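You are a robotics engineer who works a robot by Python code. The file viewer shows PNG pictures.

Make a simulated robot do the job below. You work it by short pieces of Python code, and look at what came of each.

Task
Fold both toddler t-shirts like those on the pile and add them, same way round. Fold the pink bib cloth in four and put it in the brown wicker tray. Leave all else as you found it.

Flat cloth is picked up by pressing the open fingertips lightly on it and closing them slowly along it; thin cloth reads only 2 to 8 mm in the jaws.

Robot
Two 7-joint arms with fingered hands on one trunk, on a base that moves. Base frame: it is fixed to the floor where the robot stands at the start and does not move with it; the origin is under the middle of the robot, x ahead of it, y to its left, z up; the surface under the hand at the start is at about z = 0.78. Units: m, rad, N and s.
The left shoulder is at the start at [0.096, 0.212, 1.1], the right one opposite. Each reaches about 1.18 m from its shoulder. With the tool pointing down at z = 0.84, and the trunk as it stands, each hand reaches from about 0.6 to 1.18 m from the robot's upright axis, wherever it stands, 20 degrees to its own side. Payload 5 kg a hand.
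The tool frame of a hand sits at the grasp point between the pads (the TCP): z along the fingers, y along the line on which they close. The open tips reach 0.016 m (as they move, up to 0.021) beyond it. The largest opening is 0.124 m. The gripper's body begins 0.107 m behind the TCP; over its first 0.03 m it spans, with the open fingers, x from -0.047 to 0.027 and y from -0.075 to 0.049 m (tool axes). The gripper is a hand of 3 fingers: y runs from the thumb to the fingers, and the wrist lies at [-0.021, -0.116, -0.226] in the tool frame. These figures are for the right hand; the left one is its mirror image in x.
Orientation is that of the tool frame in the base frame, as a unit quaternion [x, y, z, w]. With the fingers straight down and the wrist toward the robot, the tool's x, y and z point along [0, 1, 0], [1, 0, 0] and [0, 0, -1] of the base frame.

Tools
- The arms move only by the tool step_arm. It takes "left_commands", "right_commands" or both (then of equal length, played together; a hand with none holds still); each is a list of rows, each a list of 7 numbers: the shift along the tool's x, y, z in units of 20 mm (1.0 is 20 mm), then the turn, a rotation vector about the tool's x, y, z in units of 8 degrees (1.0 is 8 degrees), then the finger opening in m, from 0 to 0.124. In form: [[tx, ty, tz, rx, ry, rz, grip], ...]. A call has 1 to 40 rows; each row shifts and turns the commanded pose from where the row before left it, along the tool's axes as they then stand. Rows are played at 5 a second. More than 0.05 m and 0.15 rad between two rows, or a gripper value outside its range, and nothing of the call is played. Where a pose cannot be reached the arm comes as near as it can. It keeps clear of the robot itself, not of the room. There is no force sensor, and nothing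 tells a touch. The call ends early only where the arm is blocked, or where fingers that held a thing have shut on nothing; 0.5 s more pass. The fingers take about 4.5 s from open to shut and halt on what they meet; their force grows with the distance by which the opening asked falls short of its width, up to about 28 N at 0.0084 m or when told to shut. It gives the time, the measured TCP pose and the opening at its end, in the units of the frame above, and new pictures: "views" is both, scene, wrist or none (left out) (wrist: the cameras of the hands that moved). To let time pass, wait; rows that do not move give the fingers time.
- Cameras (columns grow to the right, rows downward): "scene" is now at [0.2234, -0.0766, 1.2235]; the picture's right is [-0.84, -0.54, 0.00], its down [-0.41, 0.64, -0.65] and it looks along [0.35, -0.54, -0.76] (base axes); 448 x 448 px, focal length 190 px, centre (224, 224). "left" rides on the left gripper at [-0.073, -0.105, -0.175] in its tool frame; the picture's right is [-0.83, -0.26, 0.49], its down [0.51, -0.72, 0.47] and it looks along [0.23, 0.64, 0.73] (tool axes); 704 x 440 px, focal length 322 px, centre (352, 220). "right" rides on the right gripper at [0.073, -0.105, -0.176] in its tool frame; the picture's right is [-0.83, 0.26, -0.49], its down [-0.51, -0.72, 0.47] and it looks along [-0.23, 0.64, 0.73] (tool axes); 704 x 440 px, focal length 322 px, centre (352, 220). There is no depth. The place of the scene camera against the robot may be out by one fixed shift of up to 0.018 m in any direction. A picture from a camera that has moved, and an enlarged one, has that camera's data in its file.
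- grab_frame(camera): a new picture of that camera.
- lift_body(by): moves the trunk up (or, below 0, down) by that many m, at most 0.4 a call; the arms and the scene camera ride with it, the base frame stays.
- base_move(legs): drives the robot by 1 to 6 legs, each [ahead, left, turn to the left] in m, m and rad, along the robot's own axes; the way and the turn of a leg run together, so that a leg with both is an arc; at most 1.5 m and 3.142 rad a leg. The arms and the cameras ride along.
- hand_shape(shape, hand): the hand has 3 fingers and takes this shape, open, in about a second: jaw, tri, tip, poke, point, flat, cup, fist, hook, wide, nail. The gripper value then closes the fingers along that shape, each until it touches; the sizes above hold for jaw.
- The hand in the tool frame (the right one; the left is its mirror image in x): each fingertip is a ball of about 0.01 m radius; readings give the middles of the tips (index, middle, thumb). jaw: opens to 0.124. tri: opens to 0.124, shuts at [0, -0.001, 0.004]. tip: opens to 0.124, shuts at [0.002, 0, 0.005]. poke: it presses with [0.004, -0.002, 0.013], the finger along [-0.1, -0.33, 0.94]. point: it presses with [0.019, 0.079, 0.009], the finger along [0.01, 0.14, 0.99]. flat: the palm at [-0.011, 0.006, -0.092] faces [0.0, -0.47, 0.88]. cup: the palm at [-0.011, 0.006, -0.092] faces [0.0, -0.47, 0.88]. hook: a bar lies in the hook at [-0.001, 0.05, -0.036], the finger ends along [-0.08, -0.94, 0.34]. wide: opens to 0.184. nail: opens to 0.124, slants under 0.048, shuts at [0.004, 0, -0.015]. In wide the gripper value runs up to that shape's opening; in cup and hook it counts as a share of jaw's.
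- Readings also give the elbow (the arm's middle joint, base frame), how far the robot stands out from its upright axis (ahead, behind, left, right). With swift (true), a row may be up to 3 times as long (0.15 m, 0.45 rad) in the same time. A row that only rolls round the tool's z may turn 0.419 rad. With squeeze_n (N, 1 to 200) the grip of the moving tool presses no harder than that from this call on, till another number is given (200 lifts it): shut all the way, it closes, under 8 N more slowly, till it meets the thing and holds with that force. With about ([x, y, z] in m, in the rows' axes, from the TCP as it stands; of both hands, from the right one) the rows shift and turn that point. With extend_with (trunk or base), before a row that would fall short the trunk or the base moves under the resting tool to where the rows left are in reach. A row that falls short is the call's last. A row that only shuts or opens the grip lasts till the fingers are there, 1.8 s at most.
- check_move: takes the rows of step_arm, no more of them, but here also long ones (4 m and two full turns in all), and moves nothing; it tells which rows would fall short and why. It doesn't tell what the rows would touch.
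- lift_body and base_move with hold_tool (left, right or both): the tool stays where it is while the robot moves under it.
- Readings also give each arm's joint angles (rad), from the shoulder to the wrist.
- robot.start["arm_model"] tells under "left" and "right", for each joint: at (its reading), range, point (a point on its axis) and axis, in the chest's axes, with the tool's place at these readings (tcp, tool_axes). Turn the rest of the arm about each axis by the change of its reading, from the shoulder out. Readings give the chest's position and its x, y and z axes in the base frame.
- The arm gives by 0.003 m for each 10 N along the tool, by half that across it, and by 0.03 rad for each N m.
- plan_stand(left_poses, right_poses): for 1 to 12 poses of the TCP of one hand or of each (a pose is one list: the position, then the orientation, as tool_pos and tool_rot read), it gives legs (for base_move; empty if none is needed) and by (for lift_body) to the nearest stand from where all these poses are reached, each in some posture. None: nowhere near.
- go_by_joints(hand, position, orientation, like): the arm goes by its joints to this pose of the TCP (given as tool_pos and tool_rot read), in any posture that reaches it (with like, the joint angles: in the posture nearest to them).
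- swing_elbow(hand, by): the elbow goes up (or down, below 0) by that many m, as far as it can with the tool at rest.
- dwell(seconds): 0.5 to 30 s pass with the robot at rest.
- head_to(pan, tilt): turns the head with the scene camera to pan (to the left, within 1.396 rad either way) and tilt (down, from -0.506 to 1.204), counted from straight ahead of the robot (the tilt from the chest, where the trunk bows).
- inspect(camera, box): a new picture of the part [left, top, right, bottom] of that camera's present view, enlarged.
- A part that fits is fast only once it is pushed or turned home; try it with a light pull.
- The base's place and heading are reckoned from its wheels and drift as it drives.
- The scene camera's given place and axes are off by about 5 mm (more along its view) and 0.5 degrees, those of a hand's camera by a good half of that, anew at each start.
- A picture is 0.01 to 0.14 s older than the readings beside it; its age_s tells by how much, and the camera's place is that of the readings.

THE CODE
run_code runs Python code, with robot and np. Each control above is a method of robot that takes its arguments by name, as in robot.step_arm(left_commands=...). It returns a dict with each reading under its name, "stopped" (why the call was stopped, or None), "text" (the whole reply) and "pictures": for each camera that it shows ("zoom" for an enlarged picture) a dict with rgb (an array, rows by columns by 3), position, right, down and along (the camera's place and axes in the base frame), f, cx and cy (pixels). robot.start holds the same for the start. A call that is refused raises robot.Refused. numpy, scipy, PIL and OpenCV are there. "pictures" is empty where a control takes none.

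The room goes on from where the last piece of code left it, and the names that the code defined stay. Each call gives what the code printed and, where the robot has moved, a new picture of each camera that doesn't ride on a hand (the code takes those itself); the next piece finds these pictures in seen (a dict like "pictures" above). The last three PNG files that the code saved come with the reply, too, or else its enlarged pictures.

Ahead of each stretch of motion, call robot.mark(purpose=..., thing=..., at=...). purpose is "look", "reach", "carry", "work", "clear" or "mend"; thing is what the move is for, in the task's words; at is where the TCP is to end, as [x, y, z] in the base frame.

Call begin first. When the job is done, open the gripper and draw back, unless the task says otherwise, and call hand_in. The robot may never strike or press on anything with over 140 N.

Request:
begin()

```text
The code runs in /workdir/runs/start0.
t: 0.0
left_tool_pos: [0.6387, -0.037, 0.9429]
left_tool_rot: [0.707, 0.708, -0.001, -0.004]
left_width: 0.1237
left_shape: jaw
left_fingertips: [[-0.0089, 0.0708, 0.0043], [0.016, 0.0721, 0.0053], [0.0005, -0.0712, 0.0022]]
left_joint angles: [2.232, 0.532, -1.449, 2.18, 1.042, -1.703, 1.578]
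left_elbow: [0.526, 0.4239, 1.123]
right_tool_pos: [0.5097, -0.5267, 0.9206]
right_tool_rot: [0.706, 0.708, -0.002, 0.004]
right_width: 0.1237
right_shape: jaw
right_fingertips: [[0.0091, 0.071, 0.0047], [-0.0162, 0.0717, 0.0061], [-0.0002, -0.0717, 0.0026]]
right_joint angles: [0.648, 2.55, -0.71, 2.281, 0.822, 0.042, 1.424]
right_elbow: [0.113, -0.498, 1.4849]
trunk travel left (down, up): [-0.29, 0.274]
robot x, y, heading: [-0.0026, -0.0012, -0.002]
stands out: [0.74, 0.3, 0.5, 0.62]
chest position: [0.0799, -0.0, 1.112]
chest axes: [[0.8145, 0.0001, -0.5802], [-0.0001, 1.0, 0.0], [0.5802, 0.0001, 0.8145]]
head pan, tilt: [-0.998, 0.867]
at 0 s; pictures: scene
```

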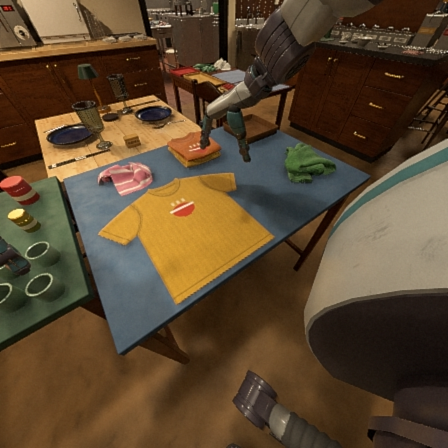

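```python
import numpy as np, json
from PIL import Image
print({k:(v if k not in('pictures','text','arm_model') else type(v)) for k,v in robot.start.items()})
print(robot.start['arm_model'])
def save(p,name,scale=1):
    im=Image.fromarray(np.asarray(p['rgb']).astype(np.uint8))
    if scale!=1: im=im.resize((int(im.width*scale),int(im.height*scale)),Image.LANCZOS)
    im.save(name)
def info(p): print({k:(np.round(v,4).tolist() if k!='rgb' else np.shape(v)) for k,v in p.items() if not isinstance(v,str)})
r=robot.inspect(camera='scene',box=[40,100,380,380]); print(r['text']); info(r['pictures']['zoom']); save(r['pictures']['zoom'],'a.png')
l=robot.grab_frame(camera='left'); save(l['pictures']['left'],'l.png');info(l['pictures']['left'])
rr=robot.grab_frame(camera='right'); save(rr['pictures']['right'],'r.png');info(rr['pictures']['right'])
```

```text
{'stopped': None, 'text': <class 'str'>, 't': 0.0, 'left_tool_pos': [0.6387, -0.037, 0.9429], 'left_tool_rot': [0.707, 0.708, -0.001, -0.004], 'left_width': 0.1237, 'left_shape': 'jaw', 'left_fingertips': [[-0.0089, 0.0708, 0.0043], [0.016, 0.0721, 0.0053], [0.0005, -0.0712, 0.0022]], 'left_joint angles': [2.232, 0.532, -1.449, 2.18, 1.042, -1.703, 1.578], 'left_elbow': [0.526, 0.4239, 1.123], 'right_tool_pos': [0.5097, -0.5267, 0.9206], 'right_tool_rot': [0.706, 0.708, -0.002, 0.004], 'right_width': 0.1237, 'right_shape': 'jaw', 'right_fingertips': [[0.0091, 0.071, 0.0047], [-0.0162, 0.0717, 0.0061], [-0.0002, -0.0717, 0.0026]], 'right_joint angles': [0.648, 2.55, -0.71, 2.281, 0.822, 0.042, 1.424], 'right_elbow': [0.113, -0.498, 1.4849], 'trunk travel left (down, up)': [-0.29, 0.274], 'robot x, y, heading': [-0.0026, -0.0012, -0.002], 'stands out': [0.74, 0.3, 0.5, 0.62], 'chest position': [0.0799, -0.0, 1.112], 'chest axes':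 [[0.8145, 0.0001, -0.5802], [-0.0001, 1.0, 0.0], [0.5802, 0.0001, 0.8145]], 'head pan, tilt': [-0.998, 0.867], 'pictures': <class 'dict'>, 'arm_model': <class 'dict'>}
{'left': {'at': [2.23263, 0.53163, -1.44915, 2.17939, 1.04214, -1.70379, 1.5783], 'range': [[-1.15192, 2.96706], [-0.40143, 2.56563], [-2.56563, 2.56563], [0.03491, 2.51327], [-2.86234, 2.86234], [-2.00713, 2.00713], [-3.00197, 3.00197]], 'point': [[0.02, 0.1279, 0.0], [0.02, 0.2117, 0.0], [0.1176, 0.2845, 0.076], [0.3569, 0.4235, 0.268], [0.366, 0.2807, 0.2961], [0.3286, -0.0171, 0.3049], [0.3809, -0.0168, 0.2879]], 'axis': [[0.0, -1.0, 0.0], [-0.6146, 0.0, 0.7888], [-0.68, -0.5069, -0.5298], [0.6586, -0.1047, -0.7452], [0.1243, 0.9918, -0.0294], [-0.3087, 0.0105, -0.9511], [-0.9512, -0.0054, 0.3087]], 'slides': [False, False, False, False, False, False, False], 'tcp': [0.553, -0.037, 0.1866], 'tool_axes': [[-0.0042, 1.0, 0.0044], [0.8189, 0.0009, 0.5739], [0.5739, 0.0061, -0.8189]]}, 'right': {'at': [0.64717, 2.55045, -0.71105, 2.28115, 0.82205, 0.04259, 1.42419], 'range': [[-1.15192, 2.96706], [-0.40143, 2.56563], [-2.56563, 2.56563], [0.03491, 2.51327], [-2.86234, 2.86234], [-2.00713, 2.00713], [-3.00197, 3.00197]], 'point': [[0.02, -0.128, 0.0], [0.02, -0.2117, 0.0], [-0.0519, -0.2917, 0.0951], [-0.19, -0.4978, 0.3229], [-0.0499, -0.5323, 0.3016], [0.2357, -0.5466, 0.2099], [0.2881, -0.5469, 0.1934]], 'axis': [[0.0, -1.0, 0.0], [-0.7978, 0.0, -0.603], [-0.5007, -0.5572, 0.6624], [0.266, 0.6292, 0.7303], [0.951, -0.0474, -0.3056], [0.2966, -0.1401, 0.9447], [0.9539, -0.0053, -0.3002]], 'slides': [False, False, False, False, False, False, False], 'tcp': [0.461, -0.5268, 0.0935], 'tool_axes': [[0.0032, 1.0, -0.0073], [0.8138, 0.0016, 0.5811], [0.5811, -0.0078, -0.8138]]}}
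1.32 times; it has an f, cx and cy of its own
{'position': [0.2234, -0.0766, 1.2235], 'right': [-0.8404, -0.542, 0.0], 'down': [-0.4132, 0.6405, -0.6473], 'along': [0.3509, -0.544, -0.7622], 'f': 250.7, 'cx': 242.4, 'cy': 202.9, 'age_s': 0.089, 'rgb': (448, 448, 3)}
{'position': [0.5347, -0.1116, 1.1185], 'right': [-0.2649, -0.8281, -0.494], 'down': [-0.7267, 0.5082, -0.4622], 'along': [0.6338, 0.2366, -0.7365], 'f': 321.7, 'cx': 352.0, 'cy': 220.0, 'age_s': 0.093, 'rgb': (440, 704, 3)}
{'position': [0.4045, -0.4531, 1.0962], 'right': [0.2637, -0.8252, 0.4995], 'down': [-0.7207, -0.5128, -0.4666], 'along': [0.6412, -0.2369, -0.7299], 'f': 321.7, 'cx': 352.0, 'cy': 220.0, 'age_s': 0.08, 'rgb': (440, 704, 3)}
at 0 s; pictures: a.png, l.png, r.png
```

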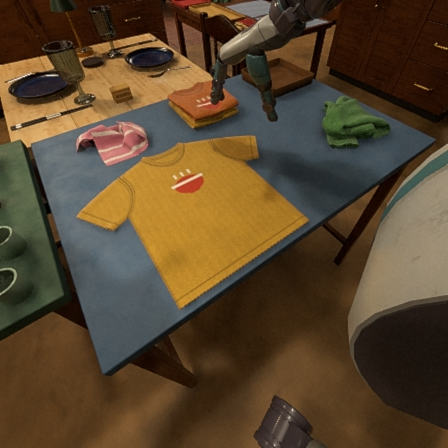

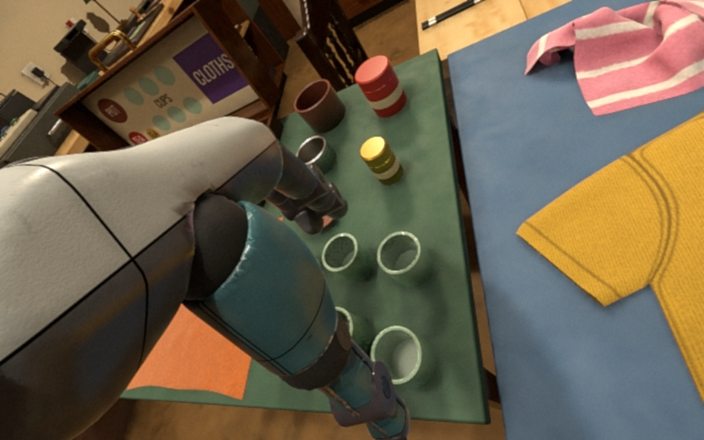

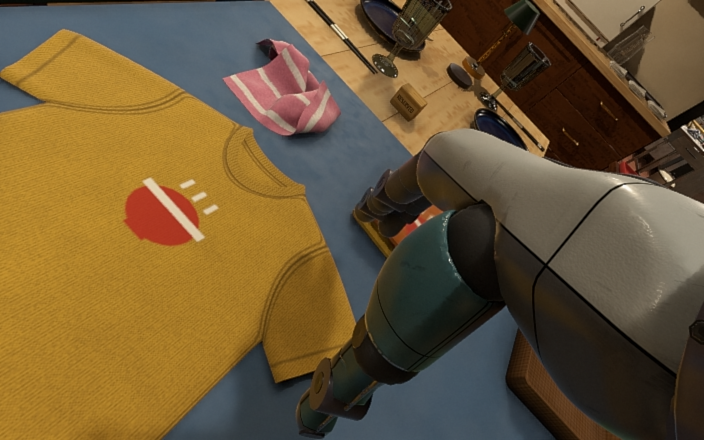

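```python
import cv2
from scipy.spatial.transform import Rotation as R
def cam(p): return (np.array(p['position']),np.array(p['right']),np.array(p['down']),np.array(p['along']),p['f'],p['cx'],p['cy'])
def ray(p,u,v):
    c,r,d,a,f,cx,cy=cam(p); w=a+r*(u-cx)/f+d*(v-cy)/f; return c,w/np.linalg.norm(w)
def hit(p,u,v,z=0.78):
    c,w=ray(p,u,v); return c+w*(z-c[2])/w[2]
def proj(p,X):
    c,r,d,a,f,cx,cy=cam(p); X=np.asarray(X,float)-c; zz=X@a
    return np.stack([cx+f*(X@r)/zz, cy+f*(X@d)/zz],-1)
def tri(obs):
    A=np.zeros((3,3));b=np.zeros(3)
    for p,u,v in obs:
        c,w=ray(p,u,v);M=np.eye(3)-np.outer(w,w);A+=M;b+=M@c
    X=np.linalg.solve(A,b)
    return X,[float(np.linalg.norm(np.cross(X-ray(p,u,v)[0],ray(p,u,v)[1]))) for p,u,v in obs]
def top(p,x0,x1,y0,y1,z=0.78,res=0.001,grid=0.05,name=None):
    # image up=+x, left=+y
    xs=np.arange(x1,x0,-res); ys=np.arange(y1,y0,-res)
    X,Y=np.meshgrid(xs,ys,indexing='ij'); P=np.stack([X,Y,np.full_like(X,z)],-1)
    uv=proj(p,P).astype(np.float32)
    c,r,d,a,f,cx,cy=cam(p); ok=((P-c)@a)>0.01
    im=cv2.remap(np.asarray(p['rgb']).astype(np.uint8),uv[...,0]-0.5,uv[...,1]-0.5,cv2.INTER_CUBIC); im[~ok]=0
    im=np.ascontiguousarray(im)
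    if grid:
        ov=im.copy()
        for gx in np.arange(np.ceil(x0/grid)*grid,x1,grid):
            i=int(round((x1-gx)/res)); cv2.line(ov,(0,i),(im.shape[1],i),(255,255,255),1)
        for gy in np.arange(np.ceil(y0/grid)*grid,y1,grid):
            j=int(round((y1-gy)/res)); cv2.line(ov,(j,0),(j,im.shape[0]),(255,255,255),1)
        im=cv2.addWeighted(ov,0.25,im,0.75,0)
        for gx in np.arange(np.ceil(x0/grid)*grid,x1,grid):
            i=int(round((x1-gx)/res)); cv2.putText(im,'%.2f'%gx,(0,i+4),cv2.FONT_HERSHEY_SIMPLEX,0.38,(255,255,255),1)
        for gy in np.arange(np.ceil(y0/grid)*grid,y1,grid):
            j=int(round((y1-gy)/res)); cv2.putText(im,'%.2f'%gy,(j-18,10),cv2.FONT_HERSHEY_SIMPLEX,0.36,(255,255,255),1)
    if name: Image.fromarray(im).save(name)
    return im
S0=robot.grab_frame(camera='scene')['pictures']['scene']; L0=l['pictures']['left']; R0=rr['pictures']['right']
z1=robot.inspect(camera='scene',box=[160,115,240,195])['pictures']['zoom']; save(z1,'a.png',2)
z2=robot.inspect(camera='scene',box=[215,100,335,220])['pictures']['zoom']; save(z2,'b.png',2)
z3=robot.inspect(camera='scene',box=[50,60,390,400])['pictures']['zoom']
top(z3,0.0,1.2,-1.4,0.0,res=0.0014,grid=0.1,name='c.png')
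```

```text
at 0 s; pictures: a.png, b.png, c.png
```

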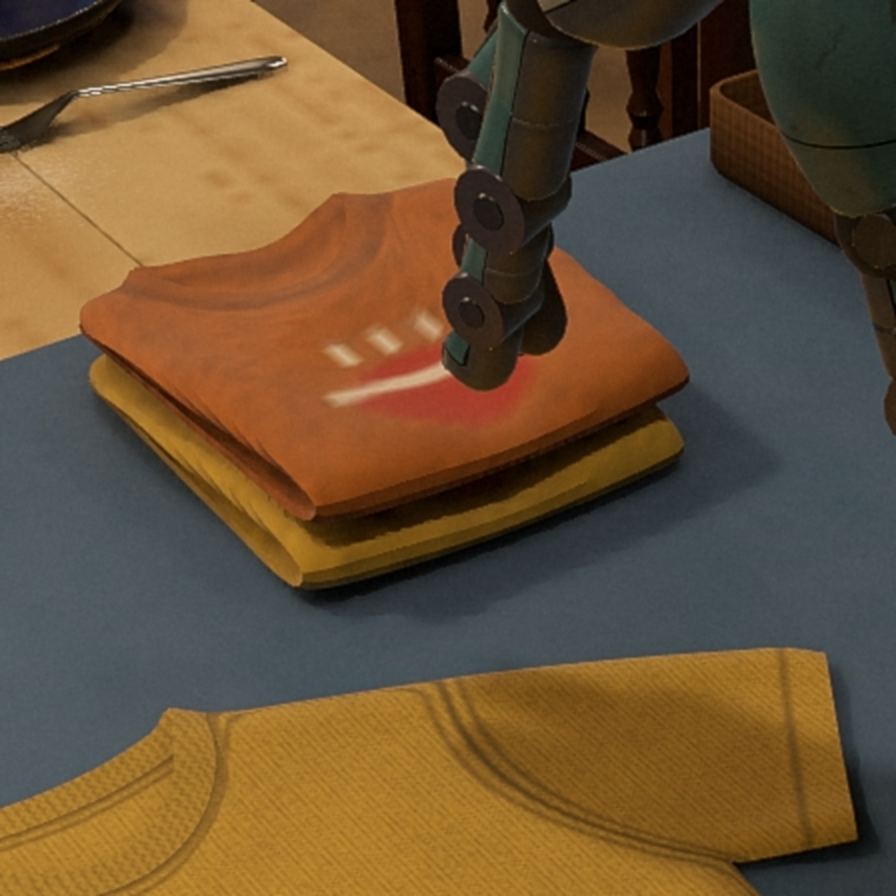

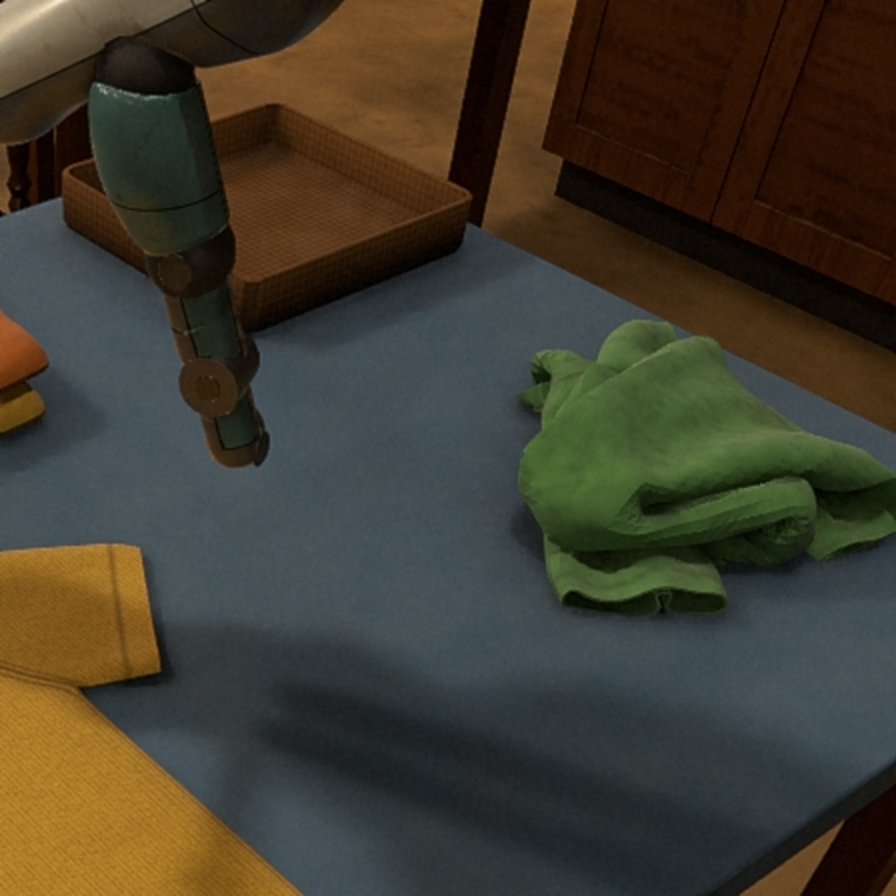

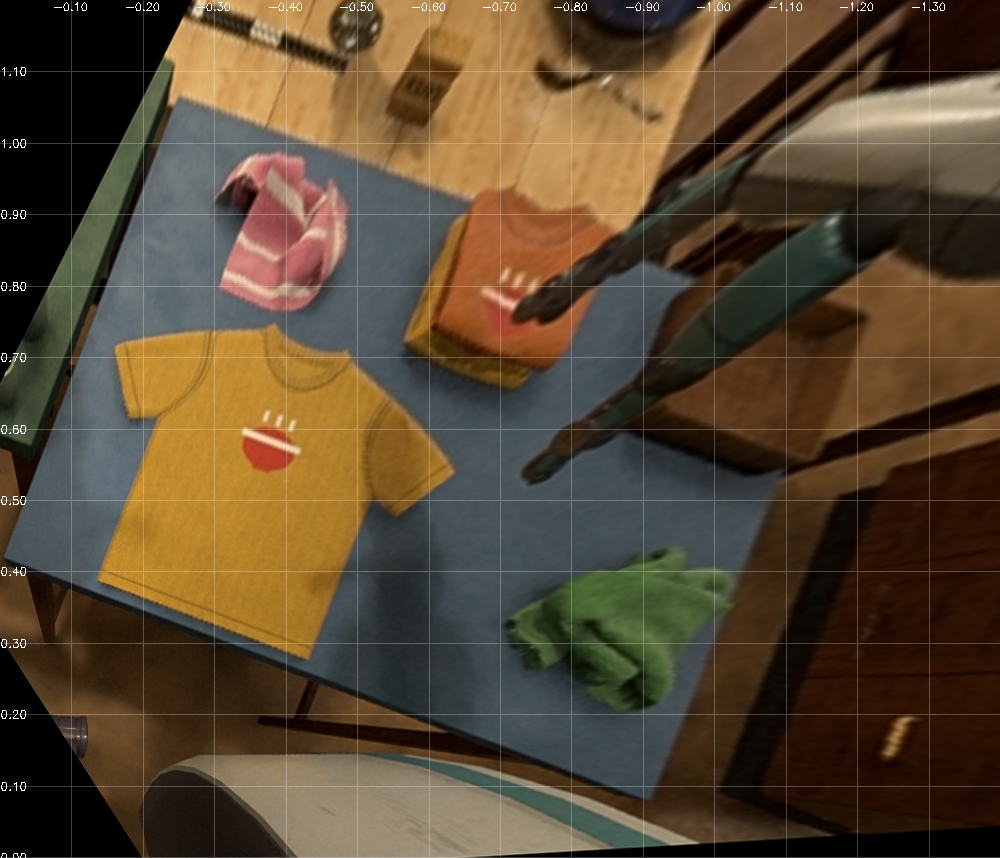

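```python
import time
def mosaic(cam_name='scene',box=(0,0,448,448),n=3):
    l,t,rg,b=box; out=[]
    w=(rg-l)/n; h=(b-t)/n
    for i in range(n):
        for j in range(n):
            out.append(robot.inspect(camera=cam_name,box=[int(l+j*w)-2 if l+j*w>2 else 0,int(t+i*h)-2 if t+i*h>2 else 0,min(448,int(l+(j+1)*w)+2),min(448,int(t+(i+1)*h)+2)])['pictures']['zoom'])
    return out
zs=robot.inspect(camera='scene',box=[85,140,285,340])['pictures']['zoom']
a=top(zs,0.25,1.05,-0.7,-0.05,res=0.001,grid=0.05,name='a.png')
b=top(R0,0.25,1.05,-0.7,-0.05,res=0.001,grid=0.05,name='b.png')
c=top(L0,0.25,1.05,-0.7,-0.05,res=0.001,grid=0.05,name='c.png')
```

```text
at 0 s; pictures: a.png, b.png, c.png
```

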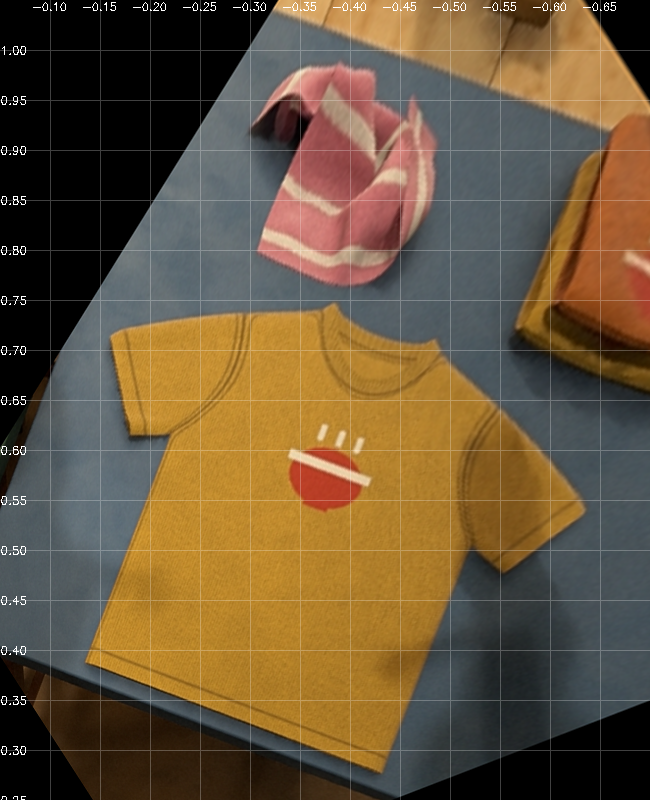

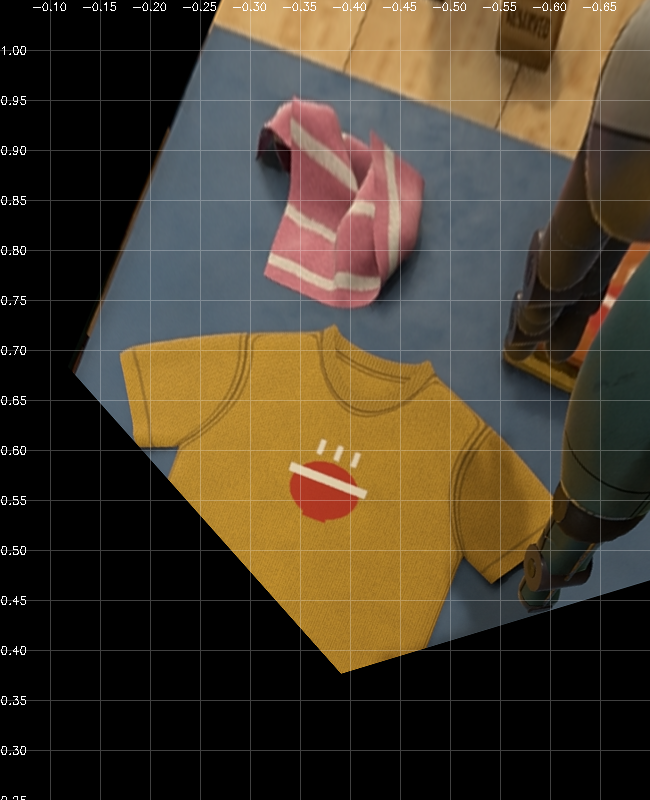

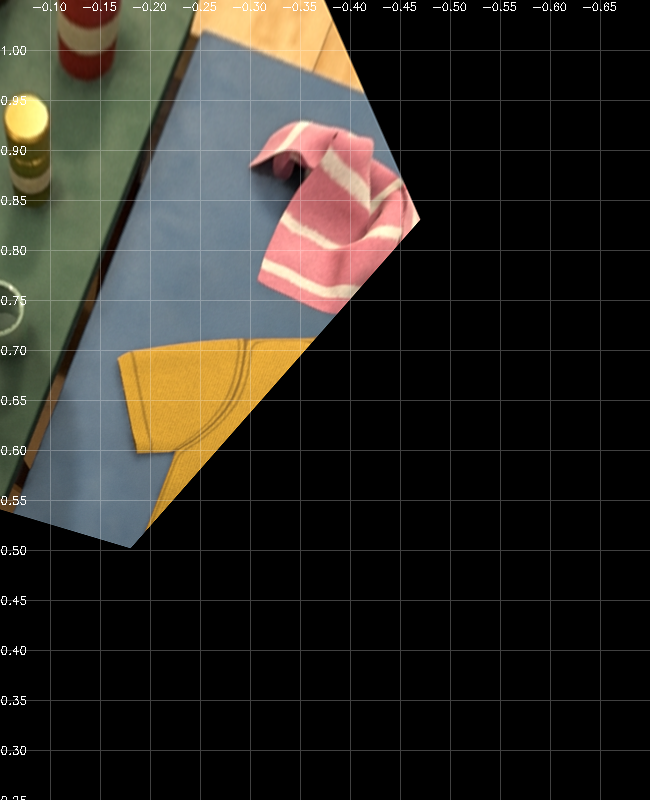

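```python
from scipy.optimize import least_squares
AM=robot.start['arm_model']
def fk(hand,q,chest_p,chest_R,pts=False):
    m=AM[hand]; Rm=np.eye(3); t=np.zeros(3); P=[]
    for i in range(7):
        a=np.array(m['axis'][i]); a=a/np.linalg.norm(a); p=np.array(m['point'][i])
        P.append(Rm@p+t)
        Ri=R.from_rotvec(a*(q[i]-m['at'][i])).as_matrix()
        t=t+Rm@(p-Ri@p); Rm=Rm@Ri
    tcp=Rm@np.array(m['tcp'])+t; T=Rm@np.array(m['tool_axes']).T
    if pts: return [chest_R@x+chest_p for x in P+[tcp]]
    return chest_R@tcp+chest_p, chest_R@T
def chest(rd): return np.array(rd['chest position']),np.array(rd['chest axes']).T
cp,cR=chest(robot.start)
for h in('left','right'):
    p,T=fk(h,robot.start[h+'_joint angles'],cp,cR); print(p.round(4),T.round(3)); print(np.round(fk(h,robot.start[h+'_joint angles'],cp,cR,True),3))
def ik(hand,p,T,q0,cp,cR,w=0.02):
    rg=np.array(AM[hand]['range'])
    def f(q):
        pp,TT=fk(hand,q,cp,cR)
        return np.r_[(pp-p)*10,R.from_matrix(TT@T.T).as_rotvec()*2,w*(q-q0)]
    s=least_squares(f,np.clip(q0,rg[:,0]+0.06,rg[:,1]-0.06),bounds=(rg[:,0]+0.05,rg[:,1]-0.05),max_nfev=60)
    return s.x,np.linalg.norm(s.fun[:3])/10,np.linalg.norm(s.fun[3:6])/2
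DOWN=np.array([[0,1,0],[1,0,0],[0,0,-1.]]).T
def Rz(d): return R.from_euler('z',d,degrees=True).as_matrix()
H=-20.6
def W(u,v,z=0.78): return Rz(H)@np.array([u,v,z])
def quat(T): return R.from_matrix(T).as_quat().tolist()
lp=[list(W(0.41,-0.03,0.78))+quat(Rz(H)@DOWN), list(W(0.80,-0.03,0.78))+quat(Rz(H)@DOWN),list(W(0.41,-0.03,1.2))+quat(Rz(H)@DOWN),list(W(0.95,-0.27,0.9))+quat(Rz(H)@DOWN)]
rp=[list(W(0.41,-0.29,0.78))+quat(Rz(H)@DOWN), list(W(0.80,-0.29,0.78))+quat(Rz(H)@DOWN),list(W(0.41,-0.29,1.2))+quat(Rz(H)@DOWN),list(W(0.95,-0.45,0.9))+quat(Rz(H)@DOWN)]
print(robot.plan_stand(left_poses=lp,right_poses=rp))
```

```text
[ 0.6383 -0.037   0.9429] [[-0.     1.    -0.008]
 [ 1.     0.     0.006]
 [ 0.005 -0.008 -1.   ]]
[[ 0.096  0.128  1.1  ]
 [ 0.096  0.212  1.1  ]
 [ 0.22   0.285  1.106]
 [ 0.526  0.424  1.123]
 [ 0.55   0.281  1.141]
 [ 0.524 -0.017  1.169]
 [ 0.557 -0.017  1.125]
 [ 0.638 -0.037  0.943]]
[ 0.5103 -0.5265  0.9212] [[-0.002  1.     0.003]
 [ 1.     0.002 -0.008]
 [-0.008  0.003 -1.   ]]
[[ 0.096 -0.128  1.1  ]
 [ 0.096 -0.212  1.1  ]
 [ 0.093 -0.292  1.22 ]
 [ 0.112 -0.498  1.485]
 [ 0.214 -0.532  1.387]
 [ 0.394 -0.546  1.147]
 [ 0.427 -0.547  1.103]
 [ 0.51  -0.527  0.921]]
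{'stopped': None, 'text': 'legs: [[-0.15, -0.525, 0.0], [0.0, 0.0, -0.262]]\nby: 0.0', 'legs': [[-0.15, -0.525, 0.0], [0.0, 0.0, -0.262]], 'by': 0.0, 'pictures': {}}
at 0 s; pictures: scene
```

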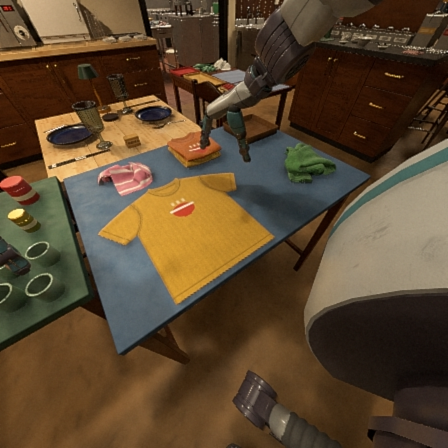

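```python
def Ry(d): return R.from_euler('y',d,degrees=True).as_matrix()
def Rx(d): return R.from_euler('x',d,degrees=True).as_matrix()
rng=np.random.default_rng(0)
def reach(hand,p,T,cp,cR,n=5):
    rg=np.array(AM[hand]['range']); best=9
    seeds=[np.array(robot.start['right_joint angles']),np.array(robot.start['left_joint angles'])]+[rng.uniform(rg[:,0],rg[:,1]) for _ in range(n)]
    for s in seeds:
        q,e,er=ik(hand,p,T,s,cp,cR,w=0.002)
        if e<0.003 and er<0.02: return q
    return None
for name,(cp_,cR_) in {'now':(cp,cR),'up':(np.array([0.02,0,1.33]),Ry(10))}.items():
  for yaw in (0,45,90):
    s=''
    for x in np.arange(0.35,1.21,0.1):
        q=reach('right',np.array([x,-0.12,0.78]),Rz(yaw)@DOWN,cp_,cR_,2)
        s+=' %.2f:%s'%(x,'Y' if q is not None else '-')
    print(name,yaw,s)
```

```text
now 0  0.35:- 0.45:- 0.55:- 0.65:Y 0.75:Y 0.85:Y 0.95:Y 1.05:Y 1.15:-
now 45  0.35:- 0.45:- 0.55:Y 0.65:Y 0.75:Y 0.85:Y 0.95:Y 1.05:Y 1.15:-
now 90  0.35:- 0.45:Y 0.55:Y 0.65:Y 0.75:Y 0.85:Y 0.95:Y 1.05:- 1.15:-
up 0  0.35:Y 0.45:Y 0.55:Y 0.65:Y 0.75:Y 0.85:Y 0.95:Y 1.05:- 1.15:-
up 45  0.35:Y 0.45:Y 0.55:Y 0.65:Y 0.75:Y 0.85:Y 0.95:Y 1.05:- 1.15:-
up 90  0.35:Y 0.45:Y 0.55:Y 0.65:Y 0.75:Y 0.85:Y 0.95:- 1.05:- 1.15:-
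at 0 s; pictures: none, as the robot has not moved
```

```python
def brief(r):
    for k in ['stopped','t','left_tool_pos','left_tool_rot','left_width','right_tool_pos','right_tool_rot','right_width','left_joint angles','right_joint angles','left_elbow','right_elbow','robot x, y, heading','chest position','chest axes','trunk travel left (down, up)','head pan, tilt','stands out']:
        if k in r: print(k,r[k])
robot.mark(purpose='reach',thing='yellow toddler t-shirt',at=[0.33,-0.30,1.10])
r=robot.lift_body(by=0.2); brief(r)
r=robot.base_move(legs=[[-0.077,-0.269,-0.36]]); brief(r)
ST=r
```

```text
stopped None
t 3.0
left_tool_pos [0.6398, -0.037, 1.1412]
left_tool_rot [0.705, 0.709, -0.003, -0.005]
left_width 0.1237
right_tool_pos [0.5106, -0.5275, 1.119]
right_tool_rot [0.706, 0.708, -0.002, 0.004]
right_width 0.1237
left_joint angles [1.595, 0.415, -1.044, 2.082, 0.773, -1.948, 1.264]
right_joint angles [0.297, 2.543, -0.62, 2.208, 0.805, 0.045, 1.497]
left_elbow [0.4839, 0.3768, 1.168]
right_elbow [0.11, -0.499, 1.6819]
robot x, y, heading [-0.0025, -0.0012, -0.002]
chest position [0.0361, -0.0002, 1.3088]
chest axes [[0.9334, 0.0002, -0.3589], [-0.0001, 1.0, 0.0001], [0.3589, -0.0001, 0.9334]]
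trunk travel left (down, up) [-0.49, 0.074]
head pan, tilt [-0.998, 0.867]
stands out [0.74, 0.26, 0.46, 0.62]
stopped None
t 6.5
left_tool_pos [0.4606, -0.5145, 1.1431]
left_tool_rot [0.823, 0.569, 0.0, -0.004]
left_width 0.1237
right_tool_pos [0.1645, -0.9257, 1.1202]
right_tool_rot [0.823, 0.568, -0.002, 0.003]
right_width 0.1237
left_joint angles [1.599, 0.415, -1.044, 2.082, 0.773, -1.95, 1.265]
right_joint angles [0.298, 2.543, -0.62, 2.21, 0.805, 0.045, 1.497]
left_elbow [0.4651, -0.0731, 1.1688]
right_elbow [-0.199, -0.755, 1.682]
robot x, y, heading [-0.123, -0.2478, -0.368]
chest position [-0.0896, -0.2636, 1.3089]
chest axes [[0.8717, -0.3347, -0.358], [0.3586, 0.9335, 0.0007], [0.3339, -0.129, 0.9337]]
trunk travel left (down, up) [-0.49, 0.073]
head pan, tilt [-0.998, 0.867]
stands out [0.74, 0.26, 0.46, 0.62]
at 6 s; pictures: scene
```

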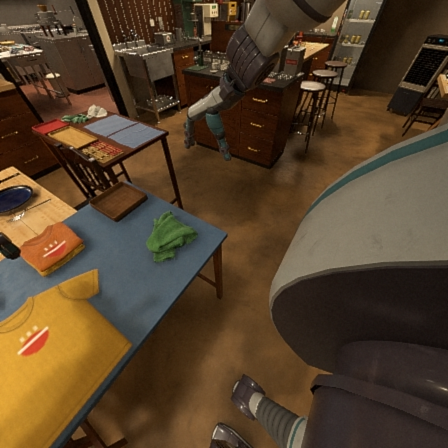

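```python
robot.mark(purpose='look',thing='table with the t-shirts',at=ST['right_tool_pos'])
r=robot.head_to(pan=0.0,tilt=0.50); ST=r; brief(r); info(r['pictures']['scene'])
S1=robot.inspect(camera='scene',box=[60,100,400,440])['pictures']['zoom']; save(S1,'a.png',2)
```

```text
stopped None
t 8.2
left_tool_pos [0.4613, -0.5137, 1.1432]
left_tool_rot [0.823, 0.569, 0.0, -0.004]
left_width 0.1237
right_tool_pos [0.165, -0.9249, 1.1207]
right_tool_rot [0.823, 0.568, -0.003, 0.004]
right_width 0.1237
left_joint angles [1.599, 0.415, -1.044, 2.082, 0.775, -1.95, 1.265]
right_joint angles [0.298, 2.545, -0.62, 2.21, 0.805, 0.045, 1.497]
left_elbow [0.466, -0.0731, 1.1689]
right_elbow [-0.1991, -0.754, 1.6832]
robot x, y, heading [-0.1229, -0.2478, -0.368]
chest position [-0.0888, -0.2629, 1.309]
chest axes [[0.8716, -0.3347, -0.3581], [0.3585, 0.9335, 0.0], [0.3343, -0.1284, 0.9337]]
trunk travel left (down, up) [-0.49, 0.073]
head pan, tilt [-0.002, 0.501]
stands out [0.74, 0.26, 0.46, 0.62]
{'position': [0.0798, -0.3279, 1.4786], 'right': [-0.3601, -0.9329, 0.0], 'down': [-0.4474, 0.1727, -0.8775], 'along': [0.8186, -0.316, -0.4795], 'f': 190.3, 'cx': 224.0, 'cy': 224.0, 'age_s': 0.068, 'rgb': (448, 448, 3)}
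at 8 s; pictures: scene, a.png
```

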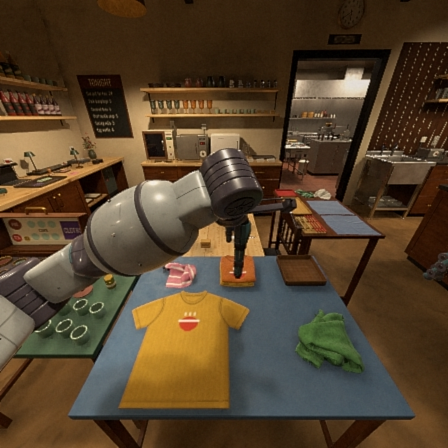

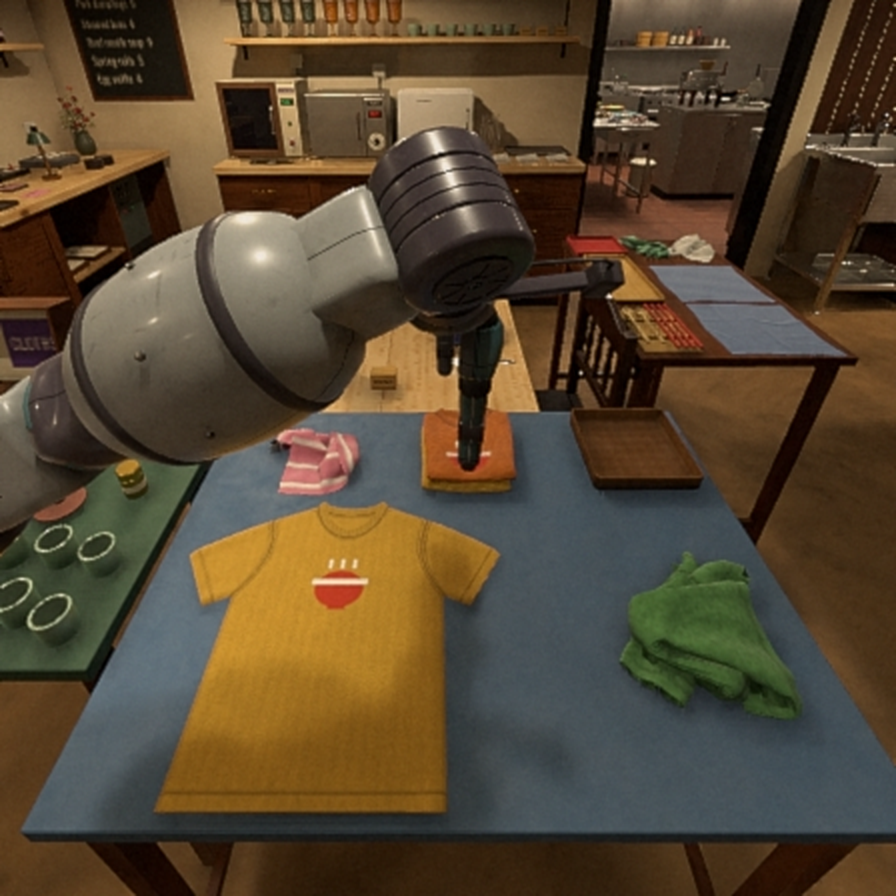

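```python
O=np.array([-0.1229,-0.2478,0.]); HD=-0.368
RW=R.from_euler('z',HD).as_matrix()
def b2w(p): return RW.T@(np.array(p,float)-O)
def w2b(p): return RW@np.array(p,float)+O
def pw(p,kind=None):
    q=dict(p); q['position']=b2w(p['position'])
    for k in('right','down','along'): q[k]=RW.T@np.array(p[k])
    q['kind']=kind
    return q
def pose(rd,h): return b2w(rd[h+'_tool_pos']), RW.T@R.from_quat(rd[h+'_tool_rot']).as_matrix()
def chestw(rd):
    p,M=chest(rd); return b2w(p),RW.T@M
def G(c): 
    return pw(robot.grab_frame(camera=c)['pictures'][c],c)
def Z(c,box): return pw(robot.inspect(camera=c,box=[int(round(b)) for b in box])['pictures']['zoom'],c)
L1=G('left');R1=G('right');save(L1,'l.png');save(R1,'r.png')
S1=Z('scene',[60,200,420,448]); info({k:v for k,v in S1.items() if k!='kind'})
top(S1,0.35,1.2,-0.6,0.5,z=0.776,res=0.0011,name='a.png')
for h in('left','right'): print(np.round(pose(ST,h)[0],3))
```

```text
{'position': [0.2179, -0.0018, 1.4786], 'right': [-0.0004, -1.0, 0.0], 'down': [-0.4796, 0.0002, -0.8775], 'along': [0.8775, -0.0004, -0.4795], 'f': 236.8, 'cx': 204.1, 'cy': 169.2, 'age_s': 0.068, 'rgb': (448, 448, 3)}
[ 0.641 -0.038  1.143]
[ 0.512 -0.528  1.121]
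at 8 s; pictures: l.png, r.png, a.png
```

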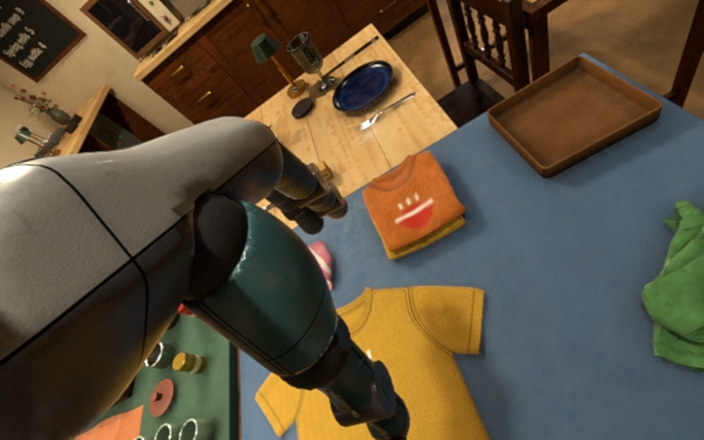

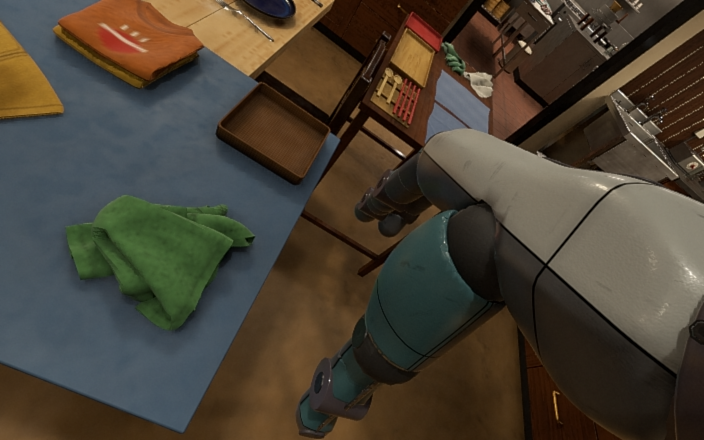

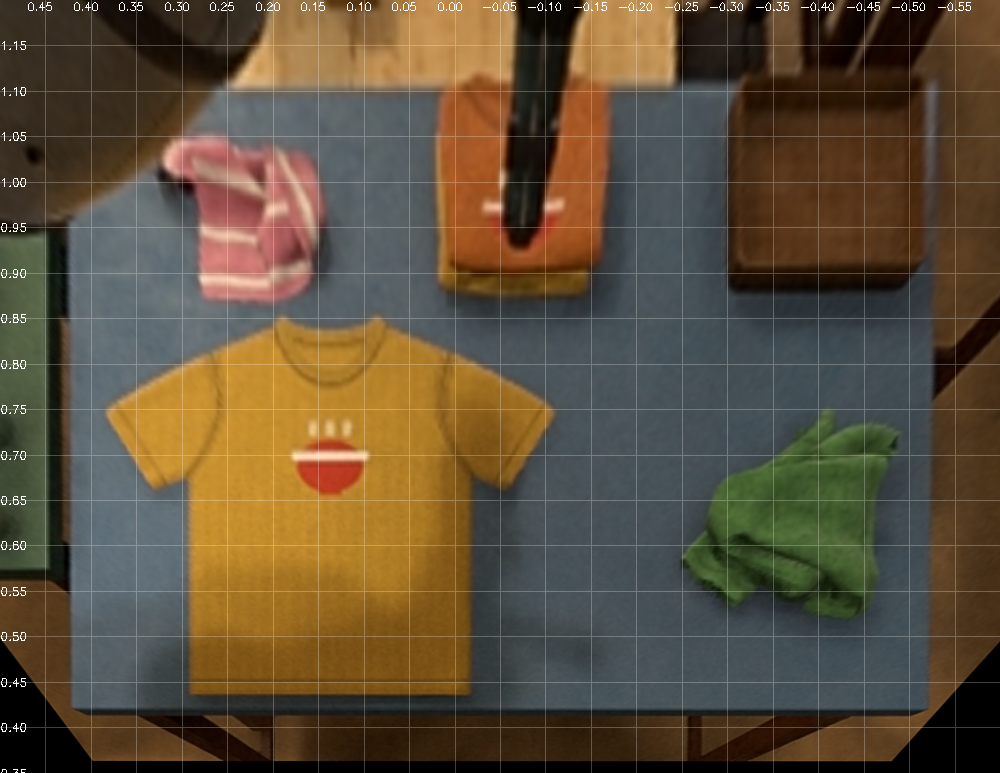

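```python
def hires(c='scene',box=(0,0,448,448),s=4):
    base=G(c); Hh,Ww=np.shape(base['rgb'])[:2]
    l,t,rg,b=[int(round(v)) for v in box]; l=max(l,0);t=max(t,0);rg=min(rg,Ww);b=min(b,Hh)
    out=np.zeros(((b-t)*s,(rg-l)*s,3),np.uint8); tw=Ww//s; th=Hh//s
    for y0 in range(t,b,th-4):
        for x0 in range(l,rg,tw-4):
            xa=min(x0,Ww-tw); ya=min(y0,Hh-th)
            z=Z(c,[xa,ya,xa+tw,ya+th]); k=z['f']/base['f']
            # map out pixels -> zoom pixels
            X=(np.arange(out.shape[1])+0.5)/s+l; Y=(np.arange(out.shape[0])+0.5)/s+t
            U=(X-base['cx'])*k+z['cx']-0.5; V=(Y-base['cy'])*k+z['cy']-0.5
            zh,zw=np.shape(z['rgb'])[:2]
            mu=(U>=-0.6)&(U<=zw-0.4); mv=(V>=-0.6)&(V<=zh-0.4)
            UU,VV=np.meshgrid(U[mu],V[mv])
            out[np.ix_(mv,mu)]=cv2.remap(np.asarray(z['rgb']).astype(np.uint8),UU.astype(np.float32),VV.astype(np.float32),cv2.INTER_LINEAR,borderMode=cv2.BORDER_REPLICATE)
            if x0+tw>=rg: break
        if y0+th>=b: break
    q=dict(base); q['rgb']=out; q['f']=base['f']*s; q['cx']=(base['cx']-l)*s; q['cy']=(base['cy']-t)*s
    return q
t0=time.time()
S1=hires('scene',(60,220,420,430),4); L1=hires('left',(220,0,704,440),2); R1=hires('right',(0,0,360,440),2); print(time.time()-t0)
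top(S1,0.38,1.15,-0.56,0.46,z=0.776,res=0.001,name='a.png')
top(L1,0.38,1.15,-0.56,0.46,z=0.776,res=0.001,name='b.png')
top(R1,0.38,1.15,-0.56,0.46,z=0.776,res=0.001,name='c.png')
```

```text
9.666465997695923
at 8 s; pictures: a.png, b.png, c.png
```

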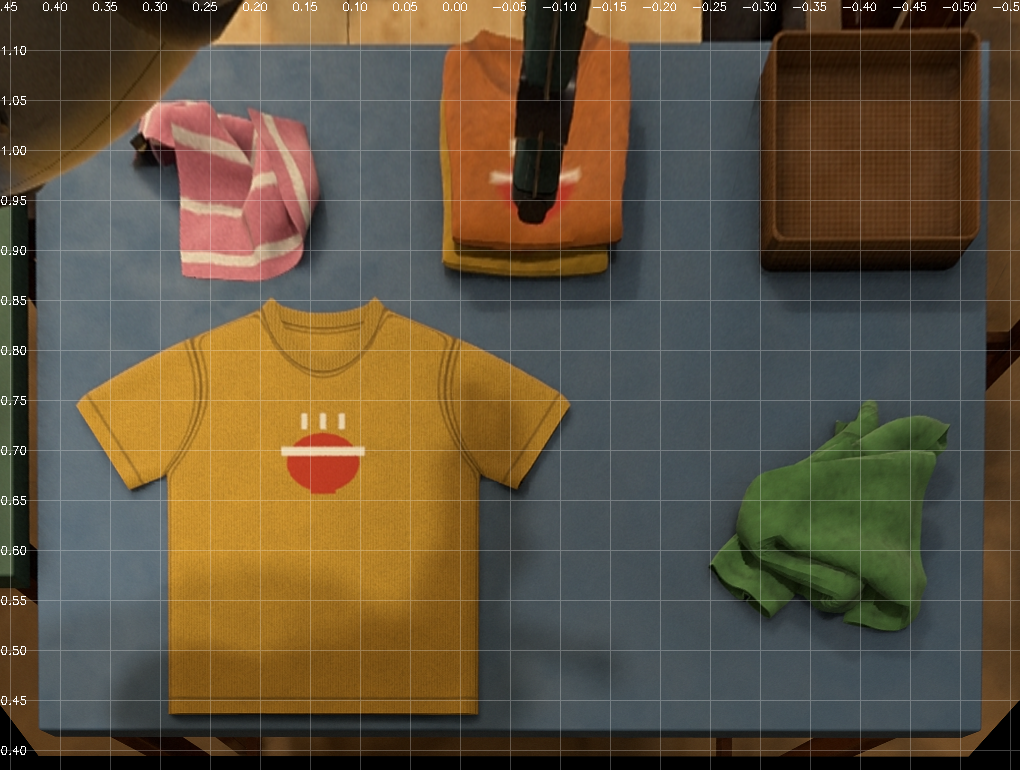

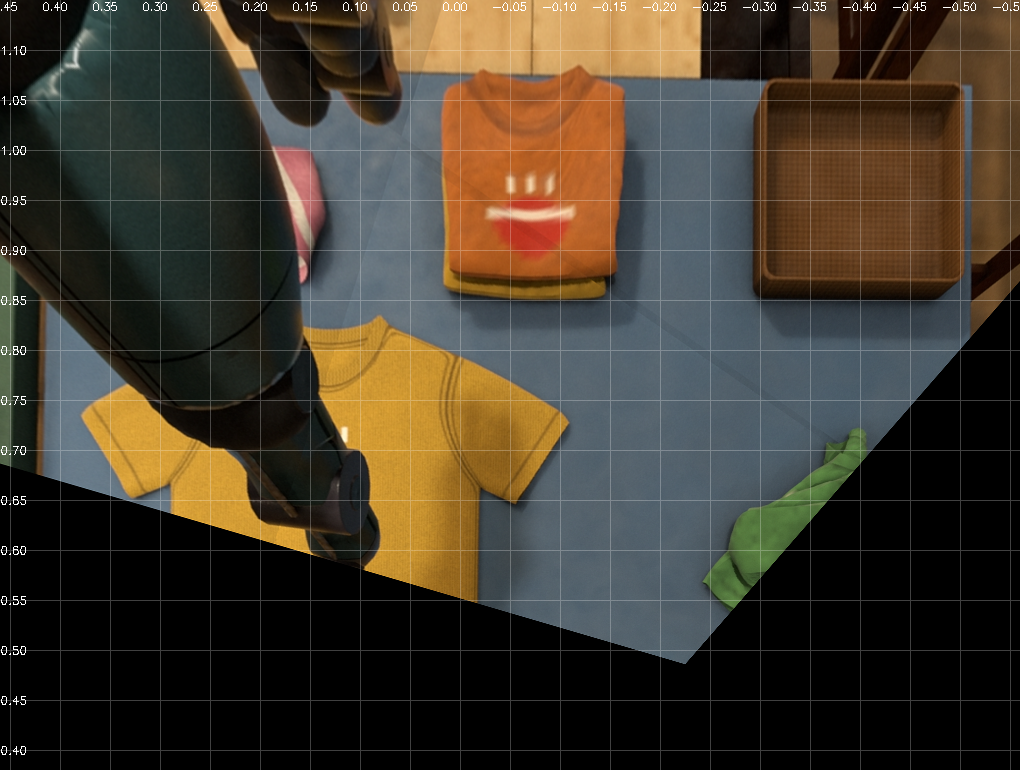

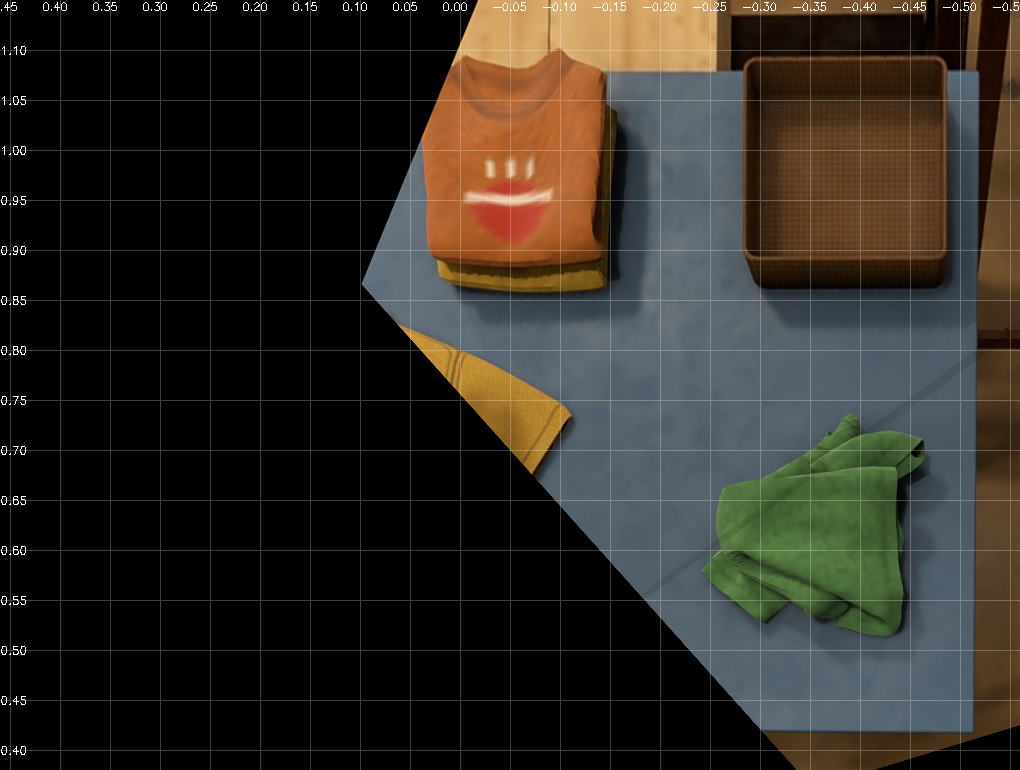

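```python
def tp(p,px,x1,y1,z): 
    return proj(p,np.array([x1-px[1]*0.001,y1-px[0]*0.001,z]))
obs=[]
D2={'S':(S1,dict(rt=(570,404),rc=(517,489),ra=(479,476),cr=(375,297),lt=(77,404),lc=(130,489),la=(167,476),TFR=(989,42),TNR=(981,731),g1=(709,565),pl=(484,30),pr=(592,30),hl=(169,714),hr=(478,714),bl=(282,451),br=(365,451),bib=(181,276),cl=(271,297))),
 'L':(L1,dict(rt=(569,422),rc=(516,504),ra=(479,487),cr=(380,316),lt=(81,414),lc=(131,498),la=(171,485),TFR=(971,85),g1=(703,581),pl=(482,68),pr=(580,65))),
 'R':(R1,dict(rt=(572,415),TFR=(979,72),TNR=(973,732),g1=(701,571),pl=(465,56),pr=(558,48)))}
for c,(p,d) in D2.items():
    for k,v in d.items(): obs.append((c,2,p,k,tp(p,v,1.15,0.46,0.776)))
D1={'L':(L0,dict(lt=(118,358),lc=(137,453),la=(176,452),bib=(258,279))),
 'R':(R0,dict(lt=(120,354),lc=(135,447),la=(180,447),bib=(264,273),cl=(335,325),cr=(430,361),ra=(462,556),rc=(492,583),bl=(290,466),br=(366,495))),
 'S':(zs,dict(lt=(110,337),lc=(130,435),la=(171,435),bib=(257,250),cl=(336,303),cr=(437,339),ra=(469,548),rc=(504,573),bl=(290,453),br=(370,482),rt=(585,510),hl=(86,662),hr=(381,773)))}
for c,(p,d) in D1.items():
    for k,v in d.items(): obs.append((c,1,pw(p),k,tp(p,v,1.05,-0.05,0.78)))
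names=sorted({o[3] for o in obs})
X0=np.array([hit([o for o in obs if o[3]==n][0][2],*[o for o in obs if o[3]==n][0][4],z=0.776 if n not in('pl','pr') else 0.83) for n in names])
def corr(p,par,shift=None):
    q=dict(p); M=np.array([p['right'],p['down'],p['along']]).T
    q['position']=np.array(p['position'])+M@par[3:6]+(shift if shift is not None else 0)
    M=M@R.from_rotvec(par[:3]).as_matrix(); q['right'],q['down'],q['along']=M.T
    return q
def res(x):
    P={'S':x[0:6],'L':x[6:12],'R':x[12:18]}; sh=x[18:21]; od=x[21:24]; zt=x[24]; X=x[25:].reshape(-1,3); out=[]
    for c,st,p,k,uv in obs:
        s=None
        if c=='S': s=sh if st==2 else RW.T@sh
        q=corr(p,P[c],s); Y=X[names.index(k)]
        if st==1: Y=R.from_euler('z',od[2]).as_matrix()@Y+np.r_[od[:2],0]
        dist=np.linalg.norm(Y-q['position'])
        out+=list((proj(q,Y)-uv)/q['f']*dist/0.0012)
    out+=list(x[0:3]/0.007)+list(x[3:6]/np.array([0.004,0.004,0.007]))
    for o in(6,12): out+=list(x[o:o+3]/0.006)+list(x[o+3:o+6]/0.003)
    out+=list(sh/0.009)+list(od/np.array([0.008,0.008,0.01]))+[(zt-0.778)/0.006]
    for n,Y in zip(names,X):
        if n[0]=='T': out.append((Y[2]-zt)/0.0005)
        elif n not in('pl','pr','g1'): out.append((Y[2]-zt-0.004)/0.002)
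    return np.array(out)
s=least_squares(res,np.r_[np.zeros(24),0.776,X0.ravel()])
x=s.x; print(s.cost,np.round(x[:25],4)); 
C=np.linalg.inv(s.jac.T@s.jac); print('sd z',np.sqrt(C[24,24]))
for n,Y in zip(names,x[25:].reshape(-1,3)): print(n,Y.round(4))
CAL={'scene':(x[0:6],x[18:21]),'left':(x[6:12],None),'right':(x[12:18],None)}
```

```text
39.4069454291886 [-9.600e-03 -0.000e+00  7.400e-03  5.000e-04 -1.500e-03  1.170e-02
  7.000e-03 -1.000e-04 -9.300e-03  4.000e-04 -9.000e-04  1.200e-03
  3.000e-03 -9.000e-04  3.600e-03 -1.200e-03 -1.000e-04 -1.900e-03
  2.100e-03 -8.400e-03 -7.900e-03  2.100e-03 -1.700e-03  6.000e-03
  7.808e-01]
sd z 0.0025194821655208327
TFR [ 1.075  -0.5153  0.7808]
TNR [ 0.4175 -0.5096  0.7809]
bib [0.8607 0.2616 0.7829]
bl [0.6889 0.1658 0.7854]
br [0.6887 0.0855 0.7851]
cl [0.8363 0.1747 0.785 ]
cr [0.835  0.074  0.7854]
g1 [ 0.5741 -0.2436  0.7917]
hl [0.4372 0.2773 0.7846]
hr [ 0.4357 -0.0223  0.7836]
la [0.6681 0.2772 0.7833]
lc [0.6522 0.3134 0.7877]
lt [0.7346 0.3638 0.7854]
pl [ 1.0526 -0.0299  0.8126]
pr [ 1.0439 -0.1247  0.8228]
ra [ 0.6657 -0.0246  0.7832]
rc [ 0.6502 -0.0611  0.786 ]
rt [ 0.7317 -0.1125  0.7849]
at 8 s; pictures: none, as the robot has not moved
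```

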